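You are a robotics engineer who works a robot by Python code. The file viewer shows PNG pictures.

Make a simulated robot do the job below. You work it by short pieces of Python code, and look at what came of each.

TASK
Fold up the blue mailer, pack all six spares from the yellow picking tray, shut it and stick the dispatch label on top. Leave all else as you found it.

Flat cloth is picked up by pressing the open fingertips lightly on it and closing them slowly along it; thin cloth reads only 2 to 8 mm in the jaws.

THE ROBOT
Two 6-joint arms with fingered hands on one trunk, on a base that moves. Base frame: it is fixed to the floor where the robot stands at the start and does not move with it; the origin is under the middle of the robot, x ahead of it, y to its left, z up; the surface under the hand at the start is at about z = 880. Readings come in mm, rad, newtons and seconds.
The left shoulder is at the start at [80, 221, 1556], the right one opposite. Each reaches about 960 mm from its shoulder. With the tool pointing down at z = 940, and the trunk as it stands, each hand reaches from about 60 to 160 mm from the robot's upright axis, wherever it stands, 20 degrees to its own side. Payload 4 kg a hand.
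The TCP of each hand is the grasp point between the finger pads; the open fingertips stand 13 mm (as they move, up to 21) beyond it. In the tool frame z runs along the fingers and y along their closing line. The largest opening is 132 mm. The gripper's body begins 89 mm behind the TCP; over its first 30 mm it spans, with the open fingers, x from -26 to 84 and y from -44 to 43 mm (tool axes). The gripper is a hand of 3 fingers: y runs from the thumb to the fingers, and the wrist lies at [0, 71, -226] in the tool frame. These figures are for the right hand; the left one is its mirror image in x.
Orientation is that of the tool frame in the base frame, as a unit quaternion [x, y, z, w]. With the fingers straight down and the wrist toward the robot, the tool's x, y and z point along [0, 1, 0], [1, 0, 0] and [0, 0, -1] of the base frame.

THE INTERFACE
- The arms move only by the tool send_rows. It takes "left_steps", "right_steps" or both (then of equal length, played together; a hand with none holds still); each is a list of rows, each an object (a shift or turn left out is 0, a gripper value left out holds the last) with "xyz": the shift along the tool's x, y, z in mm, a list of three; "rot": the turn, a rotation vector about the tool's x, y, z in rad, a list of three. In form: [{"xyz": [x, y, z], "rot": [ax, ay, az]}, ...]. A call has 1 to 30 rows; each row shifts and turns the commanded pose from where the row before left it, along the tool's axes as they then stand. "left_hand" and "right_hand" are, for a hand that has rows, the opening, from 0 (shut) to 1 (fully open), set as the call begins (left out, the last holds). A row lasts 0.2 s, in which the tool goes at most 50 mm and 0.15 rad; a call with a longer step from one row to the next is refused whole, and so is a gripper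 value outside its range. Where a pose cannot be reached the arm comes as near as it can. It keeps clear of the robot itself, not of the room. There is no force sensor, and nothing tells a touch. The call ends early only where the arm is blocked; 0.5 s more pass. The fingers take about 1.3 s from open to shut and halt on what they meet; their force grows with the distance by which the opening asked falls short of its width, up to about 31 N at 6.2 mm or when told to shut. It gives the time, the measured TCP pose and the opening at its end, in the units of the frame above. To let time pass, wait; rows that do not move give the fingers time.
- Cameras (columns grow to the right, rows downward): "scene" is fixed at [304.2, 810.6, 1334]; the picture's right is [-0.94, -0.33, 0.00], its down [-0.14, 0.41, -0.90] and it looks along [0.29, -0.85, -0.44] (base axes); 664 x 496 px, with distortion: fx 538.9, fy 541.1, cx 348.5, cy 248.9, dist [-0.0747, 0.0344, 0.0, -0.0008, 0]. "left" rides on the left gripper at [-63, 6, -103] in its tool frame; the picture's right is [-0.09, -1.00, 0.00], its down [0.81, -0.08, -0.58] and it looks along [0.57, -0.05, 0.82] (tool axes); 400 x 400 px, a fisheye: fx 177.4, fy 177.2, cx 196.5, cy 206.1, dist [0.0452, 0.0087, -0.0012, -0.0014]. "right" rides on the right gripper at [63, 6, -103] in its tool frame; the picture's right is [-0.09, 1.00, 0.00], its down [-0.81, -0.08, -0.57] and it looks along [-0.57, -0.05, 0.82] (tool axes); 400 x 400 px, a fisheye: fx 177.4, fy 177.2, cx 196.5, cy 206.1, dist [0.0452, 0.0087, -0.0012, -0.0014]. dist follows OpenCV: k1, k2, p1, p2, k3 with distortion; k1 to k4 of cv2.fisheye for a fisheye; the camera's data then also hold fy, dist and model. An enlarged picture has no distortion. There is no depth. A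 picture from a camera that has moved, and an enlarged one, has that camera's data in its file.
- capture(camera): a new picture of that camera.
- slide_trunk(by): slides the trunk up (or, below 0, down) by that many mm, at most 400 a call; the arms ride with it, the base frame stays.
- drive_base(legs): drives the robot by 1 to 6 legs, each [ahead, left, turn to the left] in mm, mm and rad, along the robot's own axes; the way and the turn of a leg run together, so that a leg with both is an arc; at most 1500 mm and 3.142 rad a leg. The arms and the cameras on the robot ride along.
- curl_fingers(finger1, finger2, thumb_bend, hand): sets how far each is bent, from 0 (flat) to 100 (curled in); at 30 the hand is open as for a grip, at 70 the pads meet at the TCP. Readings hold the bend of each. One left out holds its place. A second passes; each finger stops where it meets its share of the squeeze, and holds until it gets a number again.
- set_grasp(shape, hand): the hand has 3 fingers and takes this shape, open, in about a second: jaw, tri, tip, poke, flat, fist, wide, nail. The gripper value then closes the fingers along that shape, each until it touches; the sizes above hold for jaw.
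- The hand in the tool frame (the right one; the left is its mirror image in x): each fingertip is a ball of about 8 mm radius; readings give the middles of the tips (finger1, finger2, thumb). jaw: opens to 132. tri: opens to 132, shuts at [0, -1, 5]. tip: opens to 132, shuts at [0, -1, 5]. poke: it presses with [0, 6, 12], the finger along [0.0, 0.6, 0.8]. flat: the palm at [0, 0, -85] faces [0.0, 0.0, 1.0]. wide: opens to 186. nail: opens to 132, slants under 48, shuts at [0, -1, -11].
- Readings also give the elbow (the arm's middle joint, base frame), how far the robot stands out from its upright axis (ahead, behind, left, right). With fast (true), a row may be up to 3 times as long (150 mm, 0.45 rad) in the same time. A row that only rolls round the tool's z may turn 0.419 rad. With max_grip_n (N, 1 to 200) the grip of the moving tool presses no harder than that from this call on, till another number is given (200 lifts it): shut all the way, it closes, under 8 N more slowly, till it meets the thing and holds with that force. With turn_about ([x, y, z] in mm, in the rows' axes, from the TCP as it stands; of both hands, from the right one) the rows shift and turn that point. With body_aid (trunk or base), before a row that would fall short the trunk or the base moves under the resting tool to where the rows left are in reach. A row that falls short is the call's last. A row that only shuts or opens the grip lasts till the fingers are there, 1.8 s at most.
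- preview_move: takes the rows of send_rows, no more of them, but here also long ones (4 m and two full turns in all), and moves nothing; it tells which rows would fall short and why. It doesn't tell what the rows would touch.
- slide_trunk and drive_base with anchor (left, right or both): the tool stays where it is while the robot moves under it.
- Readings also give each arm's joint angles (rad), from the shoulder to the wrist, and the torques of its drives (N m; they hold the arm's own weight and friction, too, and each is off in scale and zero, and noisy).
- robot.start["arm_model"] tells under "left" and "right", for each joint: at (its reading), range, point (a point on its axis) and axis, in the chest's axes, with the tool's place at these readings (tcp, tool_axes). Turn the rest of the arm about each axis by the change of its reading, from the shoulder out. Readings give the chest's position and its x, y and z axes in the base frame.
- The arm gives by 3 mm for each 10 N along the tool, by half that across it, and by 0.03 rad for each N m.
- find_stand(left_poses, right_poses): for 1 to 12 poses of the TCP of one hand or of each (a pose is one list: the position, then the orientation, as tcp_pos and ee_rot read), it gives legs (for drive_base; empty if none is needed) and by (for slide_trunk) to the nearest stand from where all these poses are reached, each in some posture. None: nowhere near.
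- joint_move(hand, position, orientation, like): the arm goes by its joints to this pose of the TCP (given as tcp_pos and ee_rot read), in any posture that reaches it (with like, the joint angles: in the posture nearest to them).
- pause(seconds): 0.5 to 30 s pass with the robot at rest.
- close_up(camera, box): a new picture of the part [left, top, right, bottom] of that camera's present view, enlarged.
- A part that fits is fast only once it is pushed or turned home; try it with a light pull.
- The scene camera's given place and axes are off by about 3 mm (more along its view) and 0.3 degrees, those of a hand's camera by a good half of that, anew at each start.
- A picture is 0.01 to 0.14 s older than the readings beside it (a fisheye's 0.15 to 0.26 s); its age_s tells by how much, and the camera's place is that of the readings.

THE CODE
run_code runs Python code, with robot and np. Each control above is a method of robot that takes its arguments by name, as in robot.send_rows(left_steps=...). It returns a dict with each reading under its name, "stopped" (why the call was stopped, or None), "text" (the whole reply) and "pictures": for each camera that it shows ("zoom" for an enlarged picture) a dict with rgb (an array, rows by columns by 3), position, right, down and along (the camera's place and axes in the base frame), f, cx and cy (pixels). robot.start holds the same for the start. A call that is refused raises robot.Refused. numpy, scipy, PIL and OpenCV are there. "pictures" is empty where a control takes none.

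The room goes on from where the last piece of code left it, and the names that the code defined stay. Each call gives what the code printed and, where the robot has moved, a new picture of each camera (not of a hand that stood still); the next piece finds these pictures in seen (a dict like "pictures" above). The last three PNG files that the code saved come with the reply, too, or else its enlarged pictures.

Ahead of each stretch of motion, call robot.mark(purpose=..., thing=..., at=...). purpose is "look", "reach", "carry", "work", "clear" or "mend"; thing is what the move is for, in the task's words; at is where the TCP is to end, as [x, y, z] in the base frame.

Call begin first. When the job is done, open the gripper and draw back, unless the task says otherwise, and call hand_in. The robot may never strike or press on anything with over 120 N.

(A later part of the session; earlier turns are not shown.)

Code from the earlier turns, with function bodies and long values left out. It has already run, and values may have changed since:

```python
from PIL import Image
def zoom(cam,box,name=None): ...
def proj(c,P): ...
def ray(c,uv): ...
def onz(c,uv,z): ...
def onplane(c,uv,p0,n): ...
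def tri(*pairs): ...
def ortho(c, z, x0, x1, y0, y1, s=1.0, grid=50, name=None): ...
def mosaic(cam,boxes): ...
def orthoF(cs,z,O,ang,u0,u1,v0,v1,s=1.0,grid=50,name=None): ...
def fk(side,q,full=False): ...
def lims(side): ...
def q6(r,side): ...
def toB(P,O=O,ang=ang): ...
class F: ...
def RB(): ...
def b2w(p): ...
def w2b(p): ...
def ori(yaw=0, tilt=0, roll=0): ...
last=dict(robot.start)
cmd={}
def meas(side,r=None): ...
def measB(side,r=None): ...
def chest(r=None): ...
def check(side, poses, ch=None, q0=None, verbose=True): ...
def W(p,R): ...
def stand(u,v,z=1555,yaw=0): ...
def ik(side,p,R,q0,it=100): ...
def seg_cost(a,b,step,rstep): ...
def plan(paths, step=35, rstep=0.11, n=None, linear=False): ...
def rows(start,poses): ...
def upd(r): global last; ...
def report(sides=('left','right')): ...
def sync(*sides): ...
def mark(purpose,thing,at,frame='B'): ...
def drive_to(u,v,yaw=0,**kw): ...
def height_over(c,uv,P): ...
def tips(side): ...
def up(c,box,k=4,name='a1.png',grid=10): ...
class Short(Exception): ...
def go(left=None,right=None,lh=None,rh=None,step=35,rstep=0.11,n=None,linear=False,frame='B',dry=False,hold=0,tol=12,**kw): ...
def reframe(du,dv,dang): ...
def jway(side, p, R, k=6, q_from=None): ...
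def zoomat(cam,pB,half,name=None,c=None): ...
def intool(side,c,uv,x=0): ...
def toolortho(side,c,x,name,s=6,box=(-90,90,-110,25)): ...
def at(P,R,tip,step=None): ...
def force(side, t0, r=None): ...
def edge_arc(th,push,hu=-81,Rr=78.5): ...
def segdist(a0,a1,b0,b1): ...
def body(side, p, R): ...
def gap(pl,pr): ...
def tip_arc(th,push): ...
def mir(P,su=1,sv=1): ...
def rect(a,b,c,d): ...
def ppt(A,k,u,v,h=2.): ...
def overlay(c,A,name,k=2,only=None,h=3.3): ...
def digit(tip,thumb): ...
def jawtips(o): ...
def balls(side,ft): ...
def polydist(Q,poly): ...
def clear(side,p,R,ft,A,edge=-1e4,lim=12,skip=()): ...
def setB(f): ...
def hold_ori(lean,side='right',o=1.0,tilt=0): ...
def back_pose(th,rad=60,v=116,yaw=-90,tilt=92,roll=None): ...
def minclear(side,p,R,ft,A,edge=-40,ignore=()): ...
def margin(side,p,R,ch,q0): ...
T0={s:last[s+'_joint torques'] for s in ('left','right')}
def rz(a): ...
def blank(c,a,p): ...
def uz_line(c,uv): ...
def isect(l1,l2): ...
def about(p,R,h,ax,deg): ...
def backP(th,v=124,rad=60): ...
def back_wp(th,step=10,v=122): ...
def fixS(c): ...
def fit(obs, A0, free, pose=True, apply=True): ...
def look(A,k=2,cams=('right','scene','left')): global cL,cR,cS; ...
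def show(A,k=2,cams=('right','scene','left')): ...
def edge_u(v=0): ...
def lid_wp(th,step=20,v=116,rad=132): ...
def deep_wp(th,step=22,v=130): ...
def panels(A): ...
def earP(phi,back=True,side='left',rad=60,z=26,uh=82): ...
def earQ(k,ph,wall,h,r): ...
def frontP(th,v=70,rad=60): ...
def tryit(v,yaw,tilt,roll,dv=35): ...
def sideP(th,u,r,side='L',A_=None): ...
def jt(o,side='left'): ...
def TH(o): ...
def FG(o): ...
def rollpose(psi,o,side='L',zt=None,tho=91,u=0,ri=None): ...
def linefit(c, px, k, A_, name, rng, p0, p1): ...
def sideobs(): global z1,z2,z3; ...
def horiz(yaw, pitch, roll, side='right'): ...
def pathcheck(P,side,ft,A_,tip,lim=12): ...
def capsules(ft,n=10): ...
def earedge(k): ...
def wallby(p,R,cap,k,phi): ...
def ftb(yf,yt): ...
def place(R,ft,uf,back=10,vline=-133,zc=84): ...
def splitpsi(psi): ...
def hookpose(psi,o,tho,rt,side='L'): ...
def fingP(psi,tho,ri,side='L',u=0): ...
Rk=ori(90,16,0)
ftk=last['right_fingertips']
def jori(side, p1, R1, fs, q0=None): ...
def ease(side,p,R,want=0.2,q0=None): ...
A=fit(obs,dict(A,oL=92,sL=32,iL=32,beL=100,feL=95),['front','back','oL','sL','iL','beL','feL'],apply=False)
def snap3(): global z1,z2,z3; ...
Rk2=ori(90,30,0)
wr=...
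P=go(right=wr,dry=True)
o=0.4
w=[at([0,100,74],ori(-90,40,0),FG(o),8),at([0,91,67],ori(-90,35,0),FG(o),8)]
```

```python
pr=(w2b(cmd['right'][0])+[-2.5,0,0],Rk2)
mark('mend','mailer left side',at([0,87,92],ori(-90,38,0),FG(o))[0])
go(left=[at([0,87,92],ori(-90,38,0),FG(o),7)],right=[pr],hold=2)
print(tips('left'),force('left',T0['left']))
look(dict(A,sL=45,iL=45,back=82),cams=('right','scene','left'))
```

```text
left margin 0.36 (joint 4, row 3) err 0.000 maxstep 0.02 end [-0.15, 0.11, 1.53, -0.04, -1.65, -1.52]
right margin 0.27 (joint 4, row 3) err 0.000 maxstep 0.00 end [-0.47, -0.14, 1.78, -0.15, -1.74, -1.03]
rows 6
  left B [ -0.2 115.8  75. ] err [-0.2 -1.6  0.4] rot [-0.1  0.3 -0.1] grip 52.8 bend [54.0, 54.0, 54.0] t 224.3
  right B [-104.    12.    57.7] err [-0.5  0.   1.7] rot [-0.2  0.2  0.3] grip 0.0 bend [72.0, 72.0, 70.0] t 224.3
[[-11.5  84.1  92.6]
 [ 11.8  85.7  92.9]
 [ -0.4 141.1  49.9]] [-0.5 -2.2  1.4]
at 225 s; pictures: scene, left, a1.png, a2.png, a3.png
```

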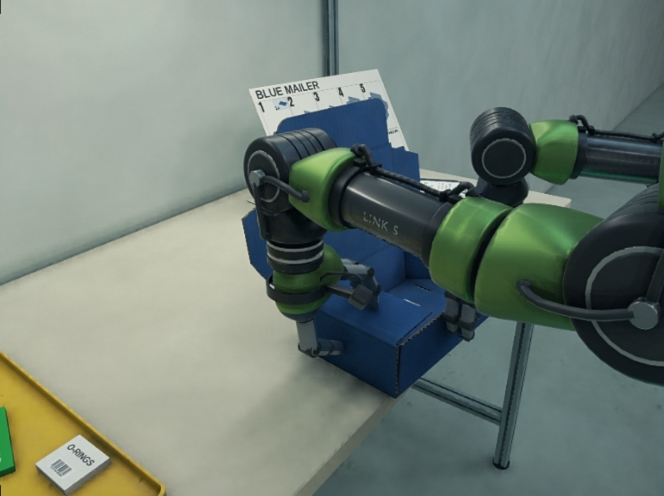

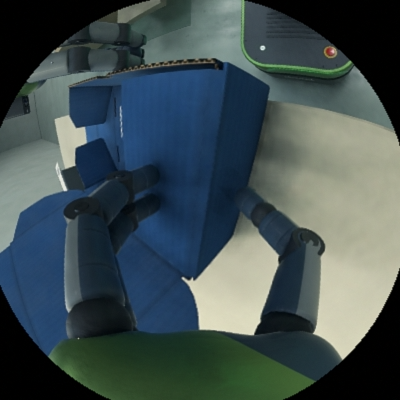

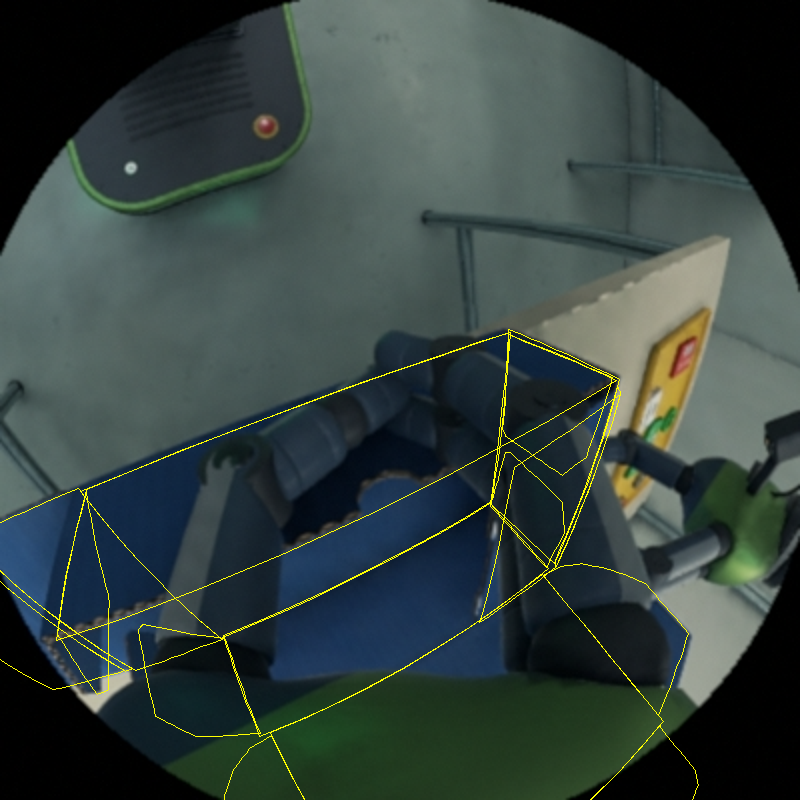

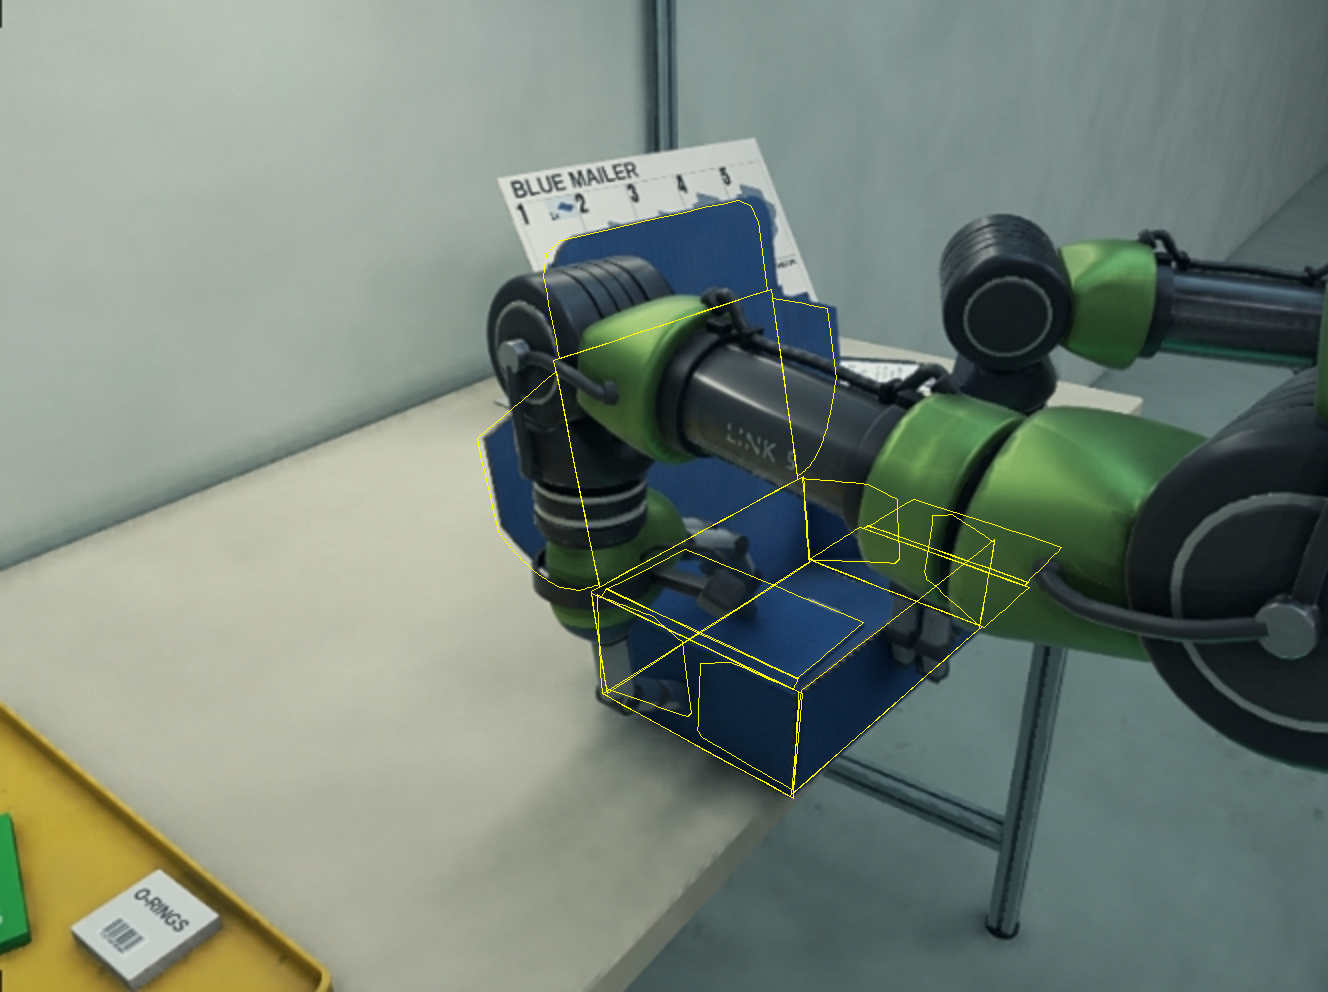

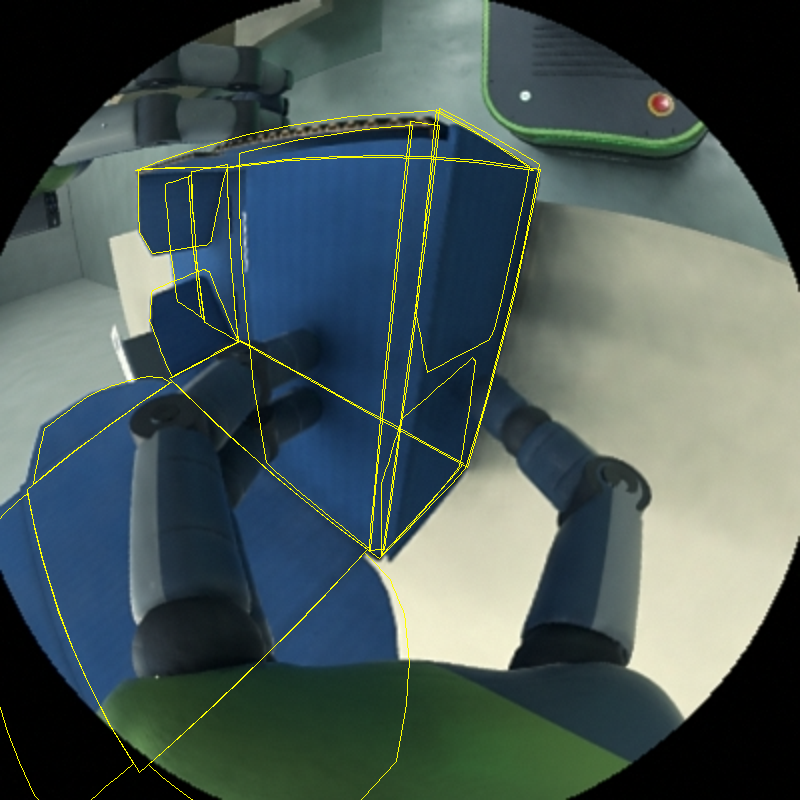

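```python
w=[at([0,87,78],ori(-90,42,0),FG(o),8),at([0,83,66],ori(-90,36,0),FG(o),8)]
mark('work','mailer left side',w[-1][0])
go(left=w,tol=16)
print(tips('left'),force('left',T0['left']))
look(dict(A,sL=62,iL=62,back=84),cams=('right','scene','left'))
```

```text
left margin 0.39 (joint 4, row 0) err 0.000 maxstep 0.07 end [-0.17, 0.11, 1.46, -0.07, -1.59, -1.49]
rows 4
  left B [ -1.4 113.6  49.7] err [-1.4 -0.4  0.1] rot [-0.2  0.2 -0.1] grip 52.7 bend [54.0, 54.0, 54.0] t 225.9
[[-12.7  81.4  66.3]
 [ 10.6  82.9  66.7]
 [ -1.5 139.7  25.4]] [-0.8 -3.4  4. ]
at 226 s; pictures: scene, left, a1.png, a2.png, a3.png
```

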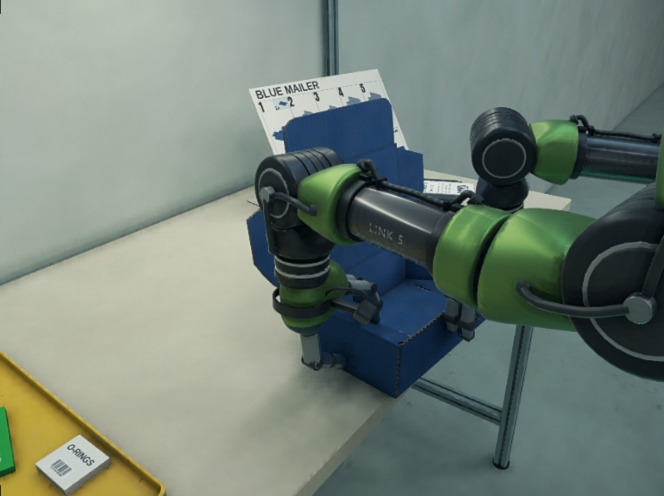

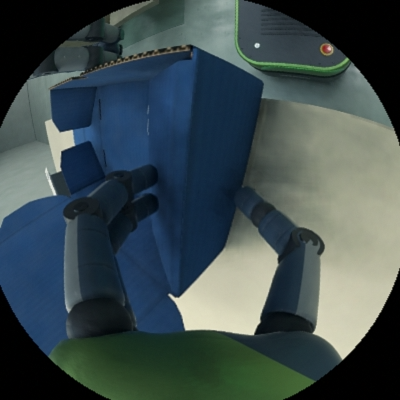

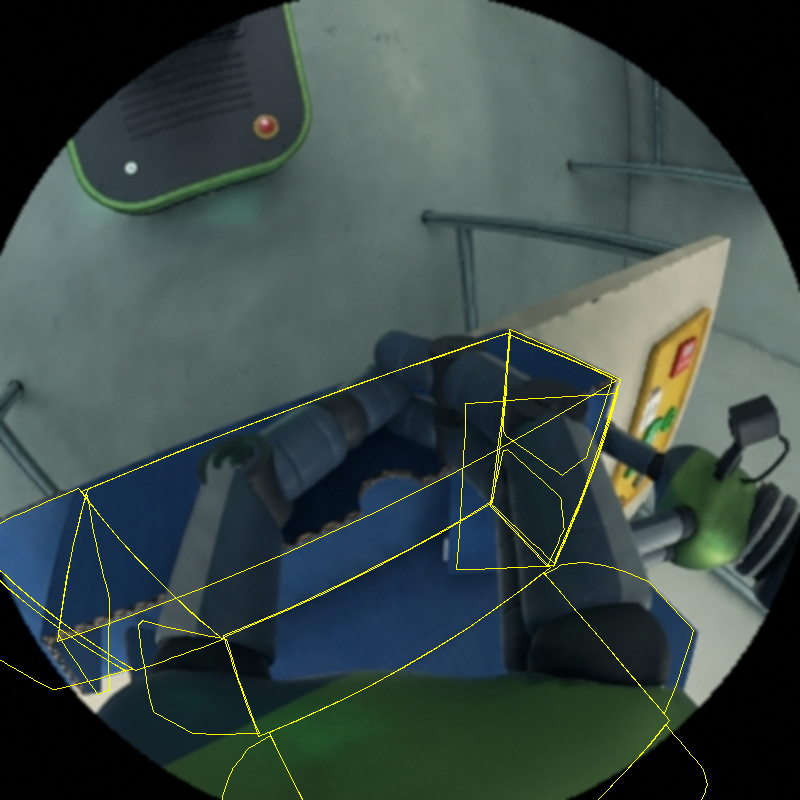

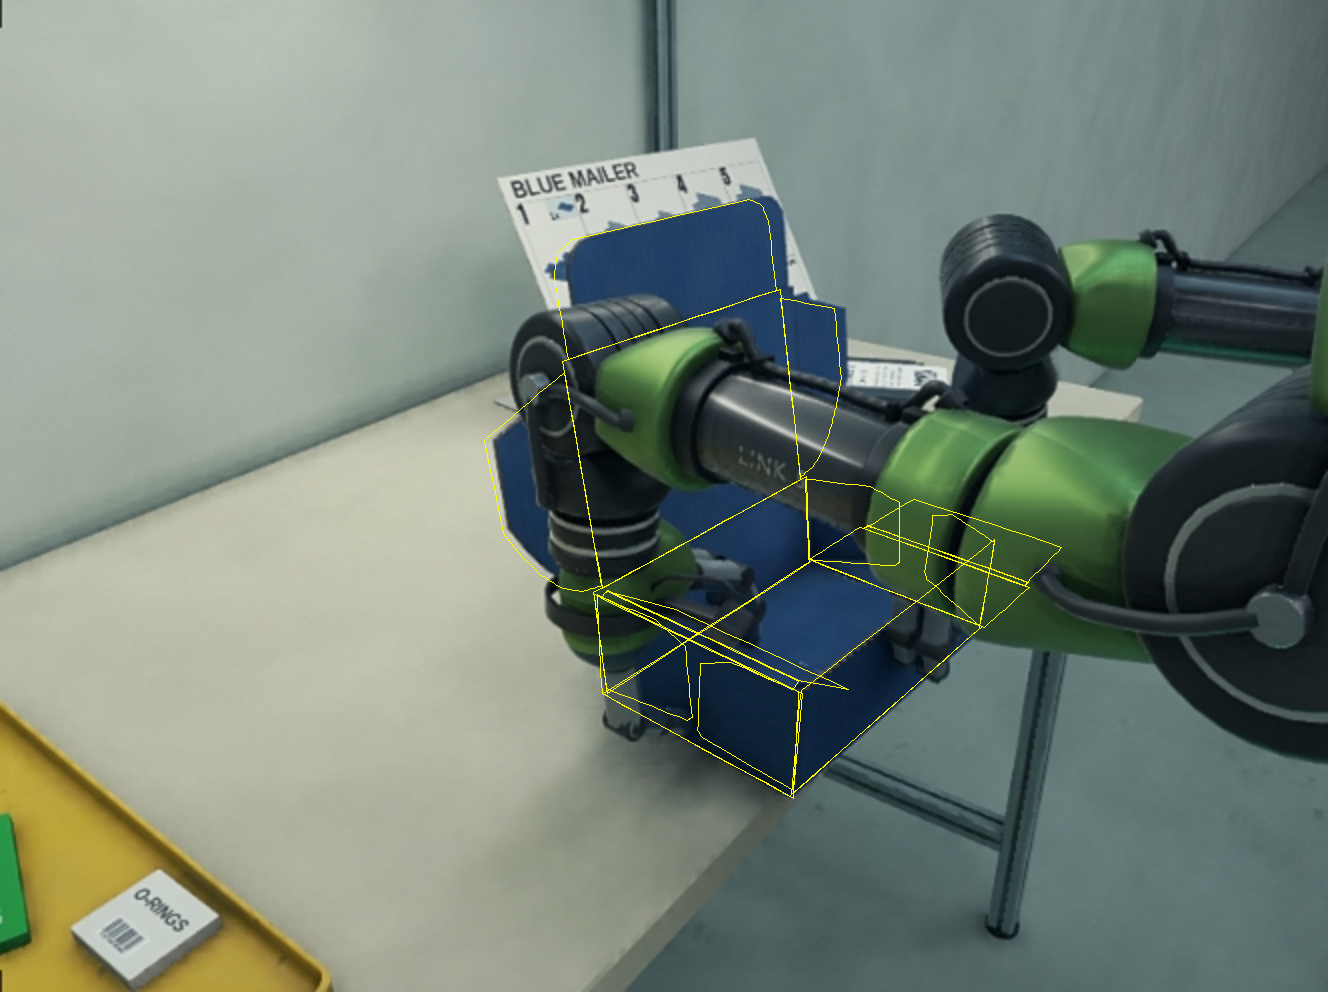

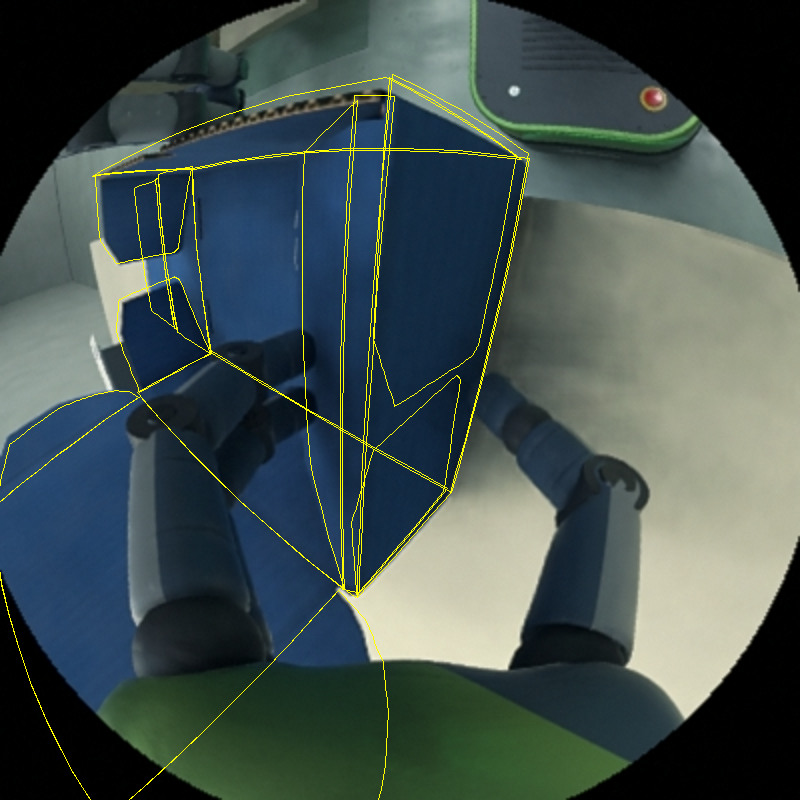

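```python
r=go(left=[(np.array([0,118,42.]),ori(-90,26,0),8)],lh=0.24,rstep=0.09)
print([l for l in r['text'].split('\n') if ':' not in l or 'click' in l.lower()])
r=go(left=[(np.array([0,122.5,41.]),ori(-90,20,0),4)],lh=0,max_grip_n=25,hold=2)
print(r['text'])
print(tips('left'),force('left',T0['left']))
A.update(sL=90,iL=90,back=87,beL=90,feL=90)
look(A,cams=('right','scene','left'))
```

```text
left margin 0.38 (joint 4, row 1) err 0.000 maxstep 0.09 end [-0.25, 0.13, 1.45, -0.24, -1.62, -1.41]
rows 2
  left B [ -2.  118.3  42.3] err [-2.   0.3  0.3] rot [-0.   0.2  0.2] grip 29.6 bend [60.0, 60.0, 63.0] t 227.9
[]
left margin 0.35 (joint 4, row 1) err 0.000 maxstep 0.05 end [-0.3, 0.14, 1.45, -0.34, -1.66, -1.38]
rows 4
  left B [ -1.  121.2  40.9] err [-1.  -1.3 -0.1] rot [0.1 0.1 0.2] grip 25.1 bend [63.0, 63.0, 65.0] t 229.2
time: 229.2
left_tcp_pos: [496.2, 273.2, 920.9]
left_ee_rot: [0.968, -0.182, -0.033, 0.17]
left_grip_width: 25.1
left_shape: jaw
left_bend: [63.0, 63.0, 65.0]
left_fingertips: [[-11.8, 20.3, 4.0], [12.4, 19.4, 4.4], [-0.4, -13.5, 1.3]]
left_joint angles: [-0.304, 0.124, 0.0, 1.473, -0.342, -1.669, -1.375]
left_joint torques: [-2.5, 13.41, -2.53, 8.32, -0.12, -0.22, 0.31]
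left_elbow: [214.8, 473.2, 1188.3]
right_tcp_pos: [360.4, 209.1, 937.5]
right_ee_rot: [0.178, 0.95, 0.253, 0.046]
right_grip_width: 0.0
right_shape: jaw
right_bend: [72.0, 72.0, 70.0]
right_fingertips: [[11.9, 4.4, 4.2], [-11.5, 3.8, 4.0], [0.0, -0.9, 1.8]]
right_joint angles: [-0.485, -0.147, 0.0, 1.799, -0.15, -1.749, -1.023]
right_joint torques: [0.52, 5.18, -1.68, 10.69, 0.21, 0.08, 0.08]
right_elbow: [4.3, 94.2, 1178.2]
left joints allow a turn about the tool's z of: [1.396, -0.698]
trunk travel left (down, up): [-808.0, 32.0]
robot x, y, heading: [4.8, 332.3, -0.291]
stands out: [539.0, 290.0, 311.0, 318.0]
chest position: [8.4, 331.5, 1555.6]
chest axes: [[0.9593, -0.2824, -0.0017], [0.2824, 0.9593, -0.0001], [0.0017, -0.0004, 1.0]]
[[-12.7 100.7  44.1]
 [ 11.5 101.5  43.4]
 [ -1.4 133.4  35.1]] [-0.6 -4.1 -2.5]
at 229 s; pictures: scene, left, a1.png, a2.png, a3.png
```

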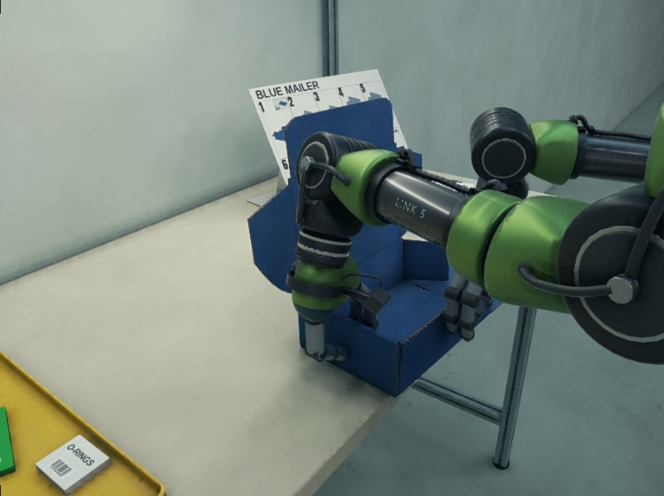

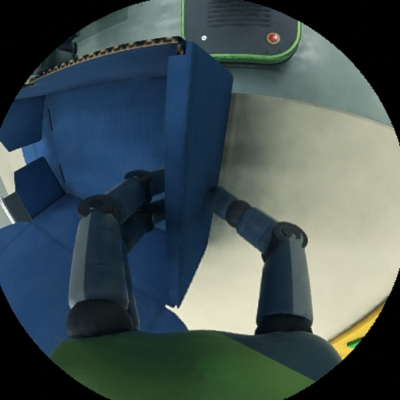

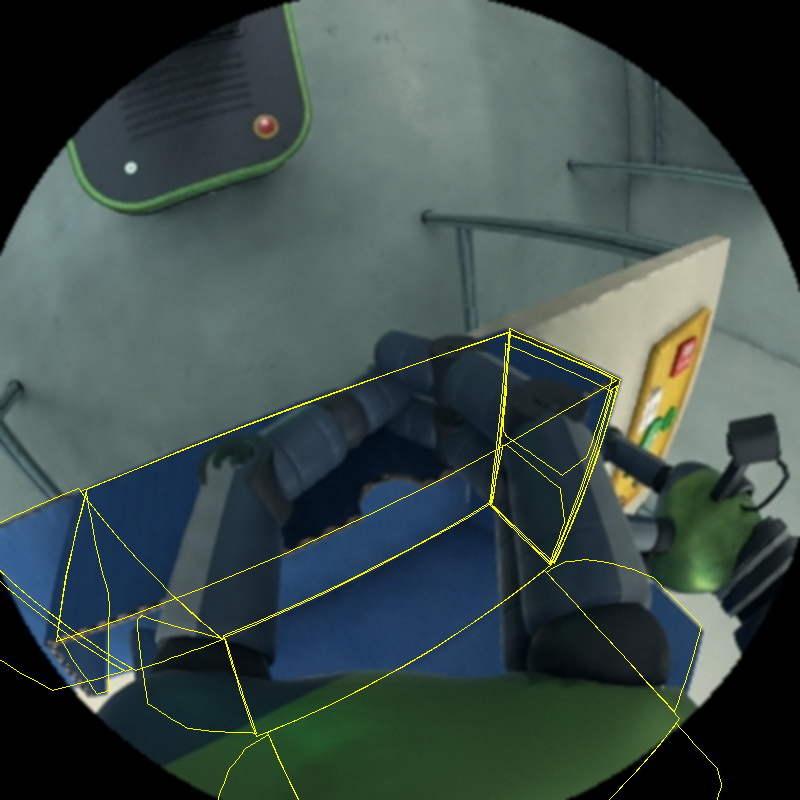

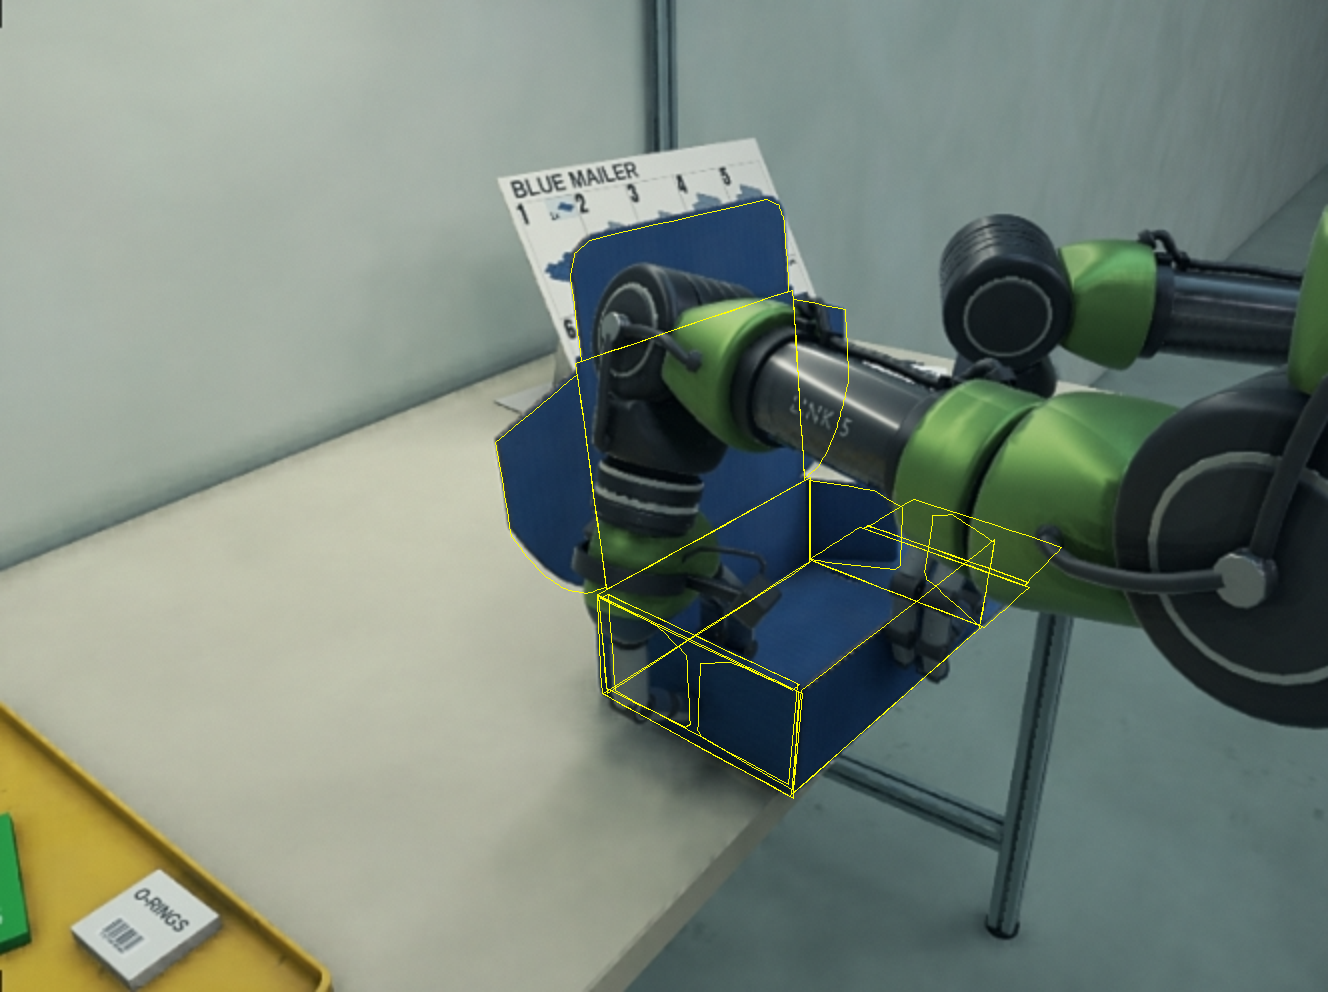

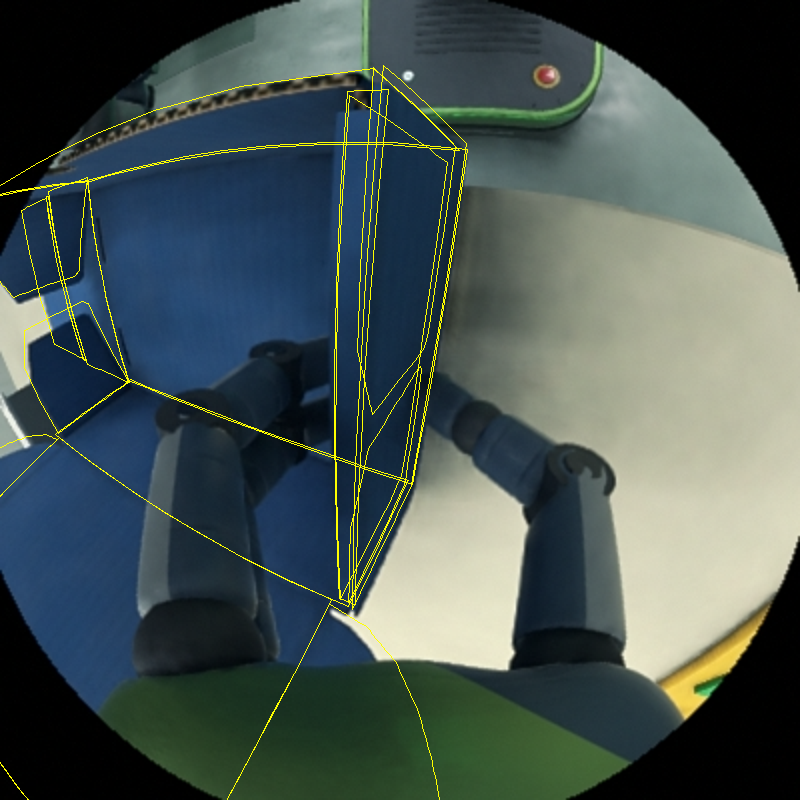

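```python
thm=np.array(last['left_fingertips'][2])
x=at([-0.5,134.3,35.5],ori(-90,36,0),thm)
r=go(left=[x],rstep=0.06,hold=2)
print(r['text'].split('left_grip_width')[1][:8],[l for l in r['text'].split('\n') if 'click' in l.lower() or 'sound' in l.lower()],[k for k in r.keys()])
print(tips('left'),force('left',T0['left']))
look(A,cams=('right','scene','left'))
```

```text
left margin 0.37 (joint 4, row 0) err 0.000 maxstep 0.06 end [-0.15, 0.11, 1.45, -0.07, -1.57, -1.51]
rows 7
  left B [ -1.7 123.4  44.9] err [-1.6 -0.8  0.4] rot [0.3 0.  0.2] grip 24.4 bend [62.0, 62.0, 65.0] t 230.6
: 24.4
l [] ['stopped', 'text', 'time', 'left_tcp_pos', 'left_ee_rot', 'left_grip_width', 'left_shape', 'left_bend', 'left_fingertips', 'left_joint angles', 'left_joint torques', 'left_elbow', 'right_tcp_pos', 'right_ee_rot', 'right_grip_width', 'right_shape', 'right_bend', 'right_fingertips', 'right_joint angles', 'right_joint torques', 'right_elbow', "left joints allow a turn about the tool's z of", 'trunk travel left (down, up)', 'robot x, y, heading', 'stands out', 'chest position', 'chest axes', 'pictures']
[[-13.6 103.4  53.7]
 [ 10.1 102.8  52.7]
 [ -1.8 132.5  37.2]] [-0.7 -1.6 -0.8]
at 231 s; pictures: scene, left, a1.png, a2.png, a3.png
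```

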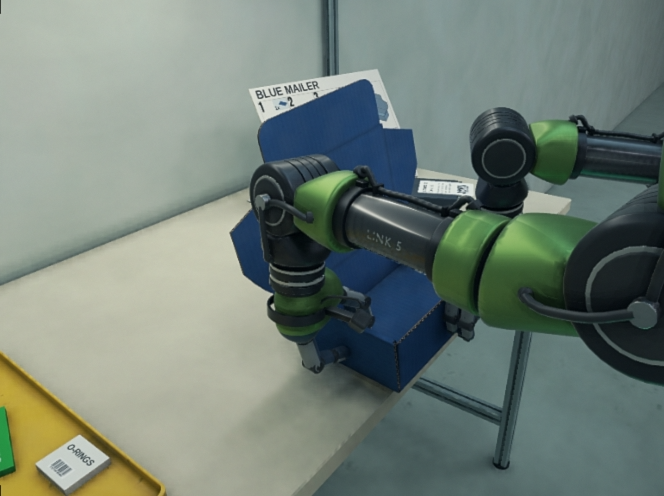

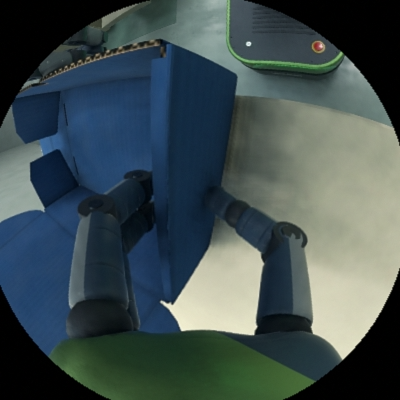

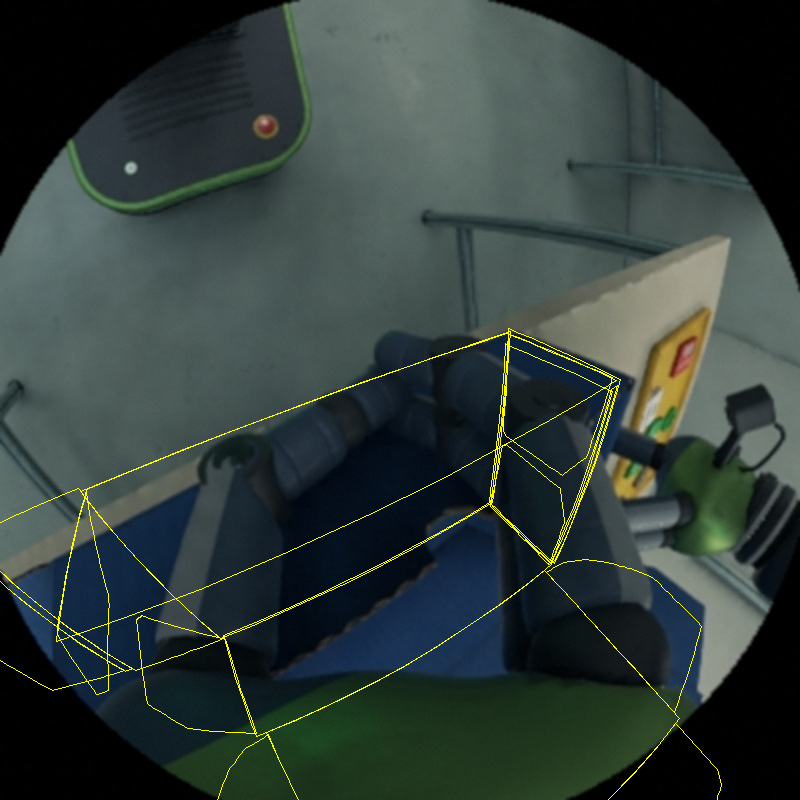

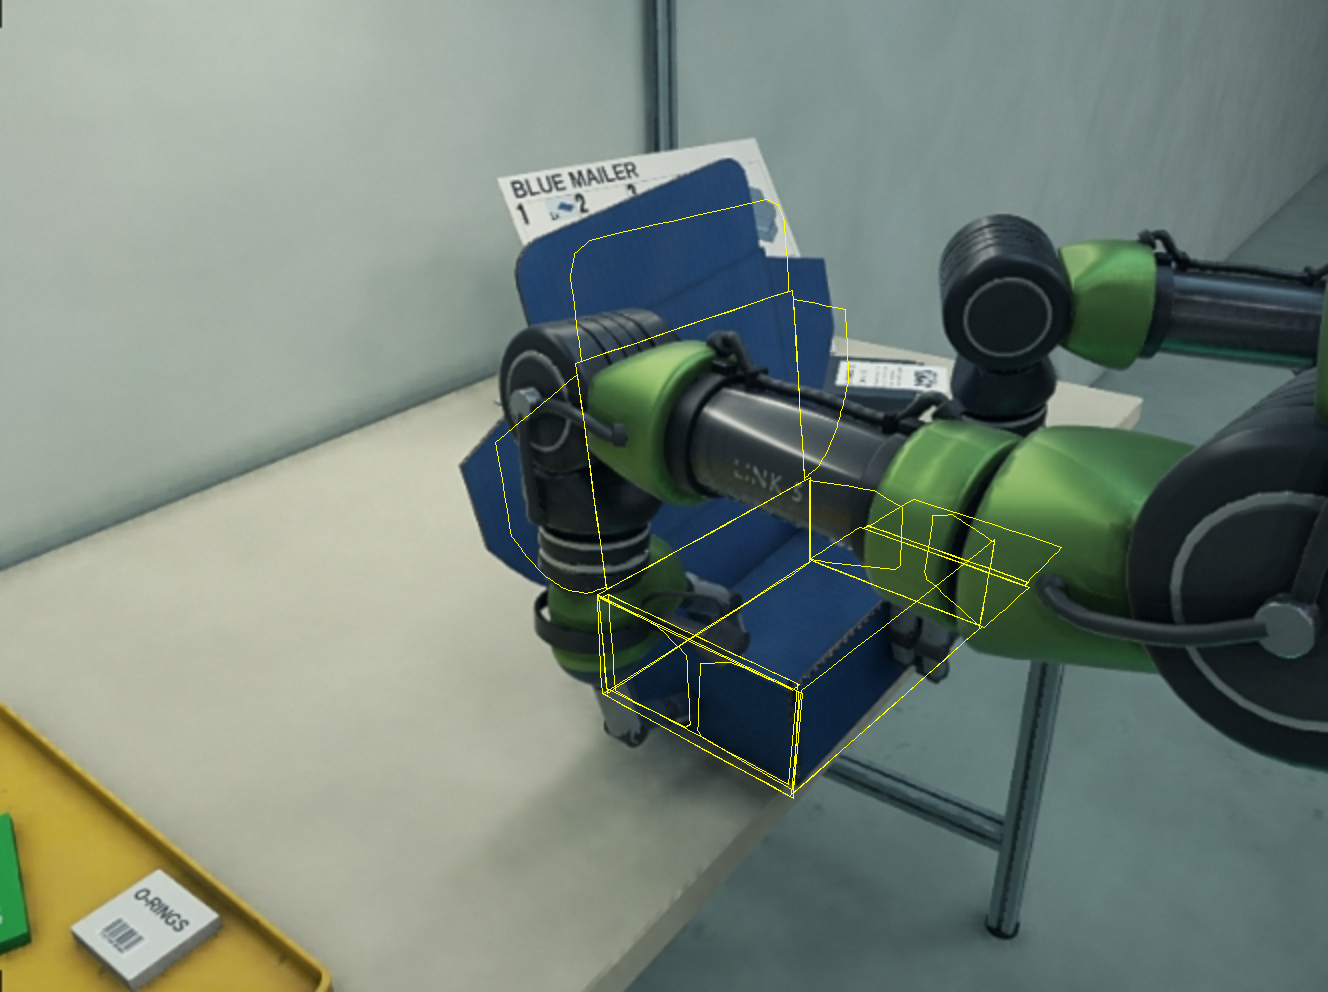

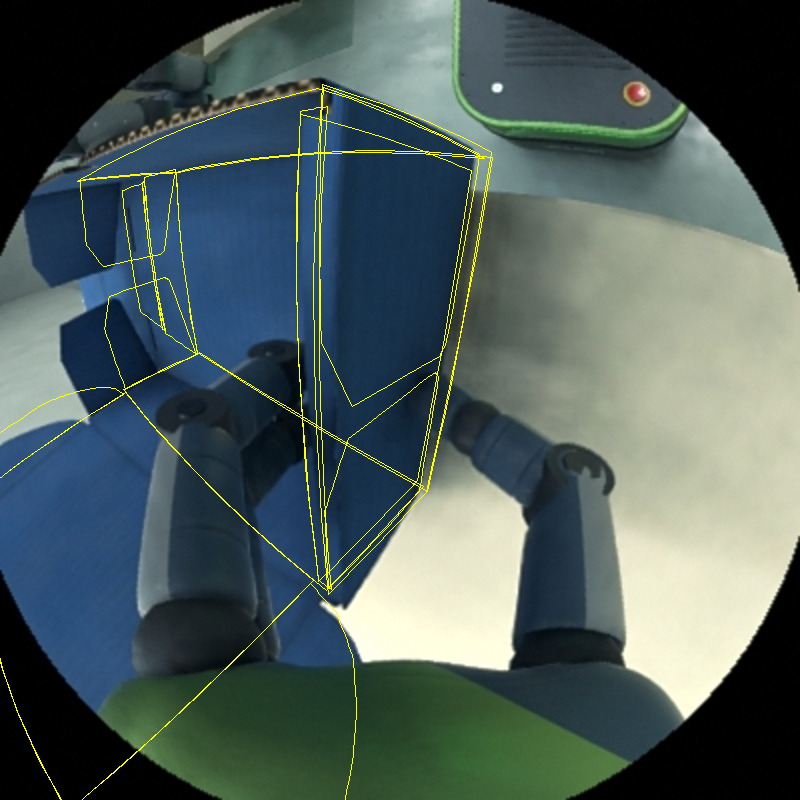

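```python
At=dict(A,roll=-11)
Rk3=ori(90,24,0)
wr=[(np.array([-116,8,72.]),Rk2,15),(np.array([-112,-2,135.]),ori(90,34,-6),30),(np.array([-40,-25,138.]),ori(90,32,-6),30),(np.array([-2,-40,95.]),Rk3,25),(np.array([0,-42,62.]),Rk3,15)]
P=go(right=wr,dry=True);pathcheck(P,'right',ftk,At,np.zeros(3),lim=15)
mark('mend','mailer base',[0,-42,4])
go(right=wr)
look(At,cams=('scene','left','right'))
z1=zoom('right',[300,60,400,260]);Image.fromarray(np.clip((z1['rgb']/255.)**0.65*255,0,255).astype(np.uint8)).resize((1000,1000),Image.BICUBIC).save('z1.png')
```

```text
right margin 0.15 (joint 4, row 6) err 0.000 maxstep 0.13 end [-0.28, 0.07, 1.58, -0.26, -1.75, -1.24]
rows 11 every row is in reach
right fingertips at the last pose, as now bent (base frame): [[427.0, 131.0, 941.0], [449.0, 122.0, 941.0], [436.0, 121.0, 941.0]]
0 [-114.    9.   66.] f21-front:7 f22-front:9 f20-front:12 palm-front:13 97
1 [-116.    7.   87.] f21-front:10 f22-front:10 104
2 [-114.    2.  124.]  119
3 [-108.   -5.  136.]  125
4 [-80. -14. 137.]  116
5 [-46. -23. 138.]  109
6 [-25. -31. 131.]  105
7 [ -7. -37. 109.]  97
8 [ -2. -40.  90.]  91
9 [ -0. -42.  76.]  89
10 [  0. -42.  62.] th2-base:15 87
right margin 0.15 (joint 4, row 6) err 0.000 maxstep 0.13 end [-0.28, 0.07, 1.58, -0.26, -1.75, -1.24]
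rows 11
  right B [ -0.8 -40.9  62.7] err [-0.8  1.1  0.7] rot [0.  0.2 0.4] grip 0.0 bend [72.0, 72.0, 70.0] t 233.4
at 233 s; pictures: scene, right, a2.png, a3.png, z1.png
```

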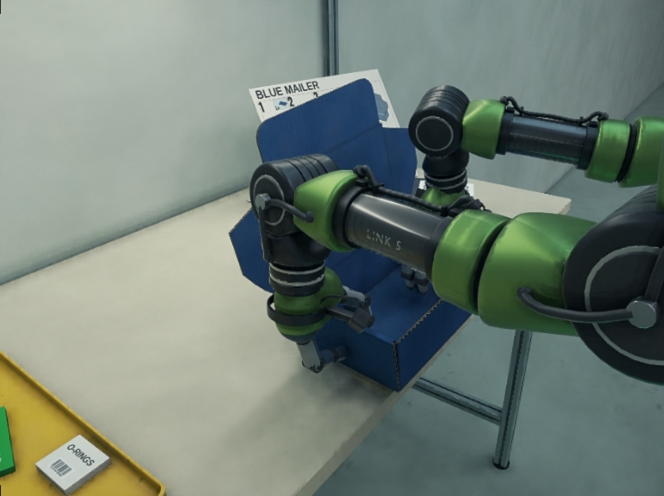

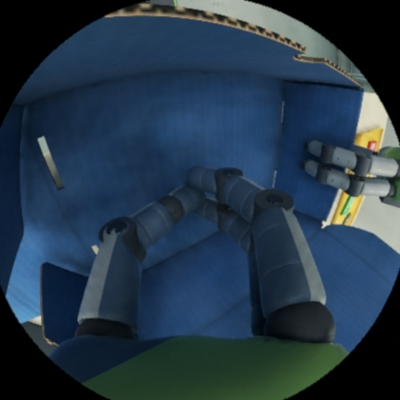

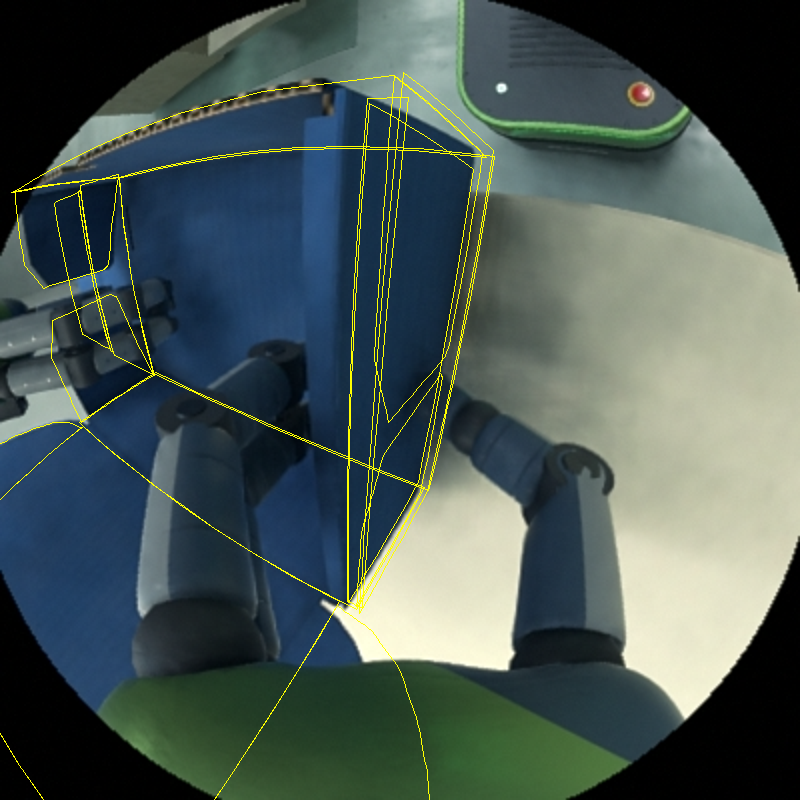

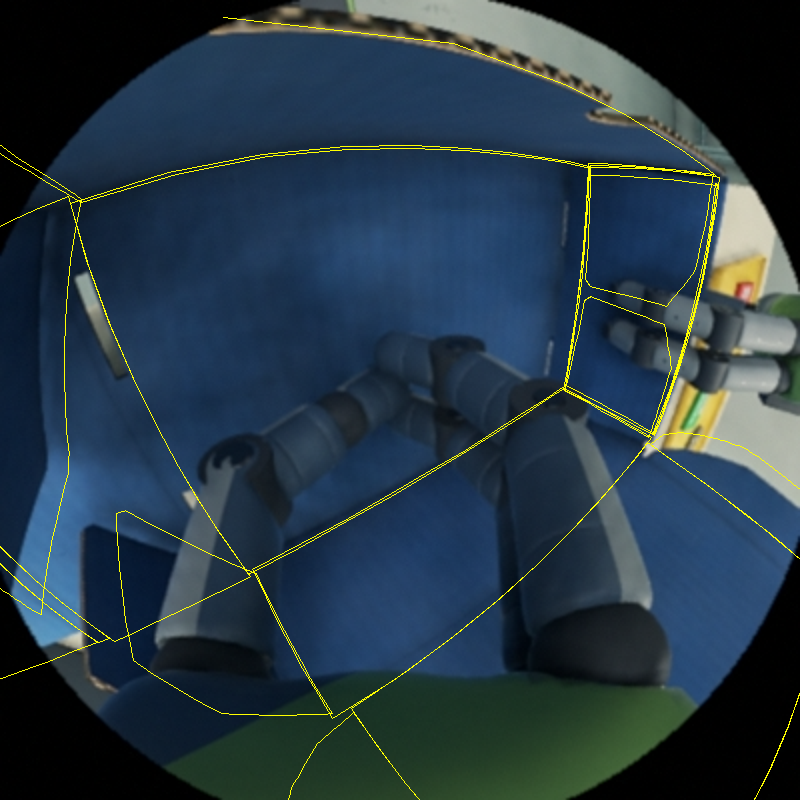

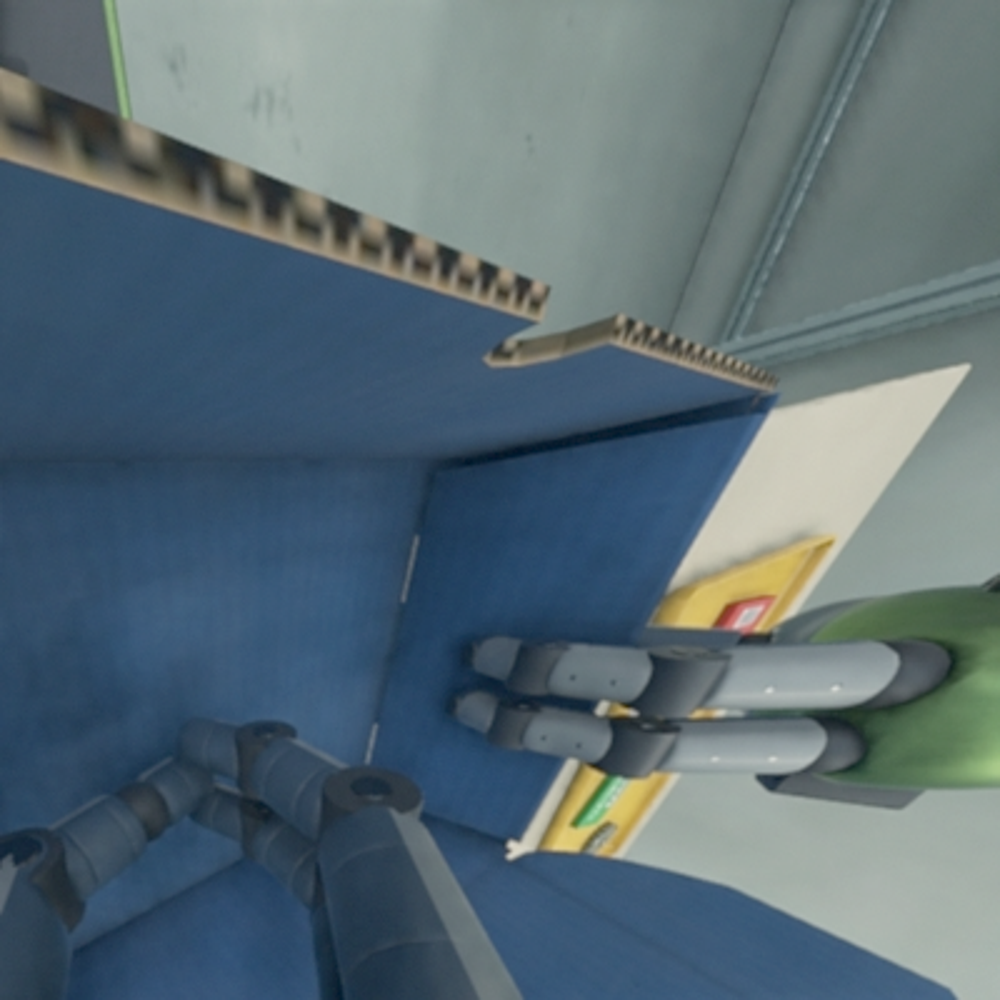

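```python
import inspect
look(A)
print(report)
print(measB('left'), measB('right'))
print(tips('left'), tips('right'))
```

```text
<function report at 0x7fbc946dbba0>
(array([ -1.2, 123.1,  45.1]), array([[ 1. ,  0. ,  0. ],
       [ 0. , -0.8, -0.6],
       [-0. ,  0.6, -0.8]])) (array([ -0.8, -40.9,  62.7]), array([[-1. , -0. , -0. ],
       [-0. ,  0.9,  0.4],
       [ 0. ,  0.4, -0.9]]))
[[-13.1 103.2  53.8]
 [ 10.6 102.5  52.8]
 [ -1.3 132.3  37.4]] [[-12.8 -35.3  60.7]
 [ 10.6 -35.7  60.5]
 [ -0.9 -41.   60.7]]
at 233 s; pictures: a1.png, a2.png, a3.png
```

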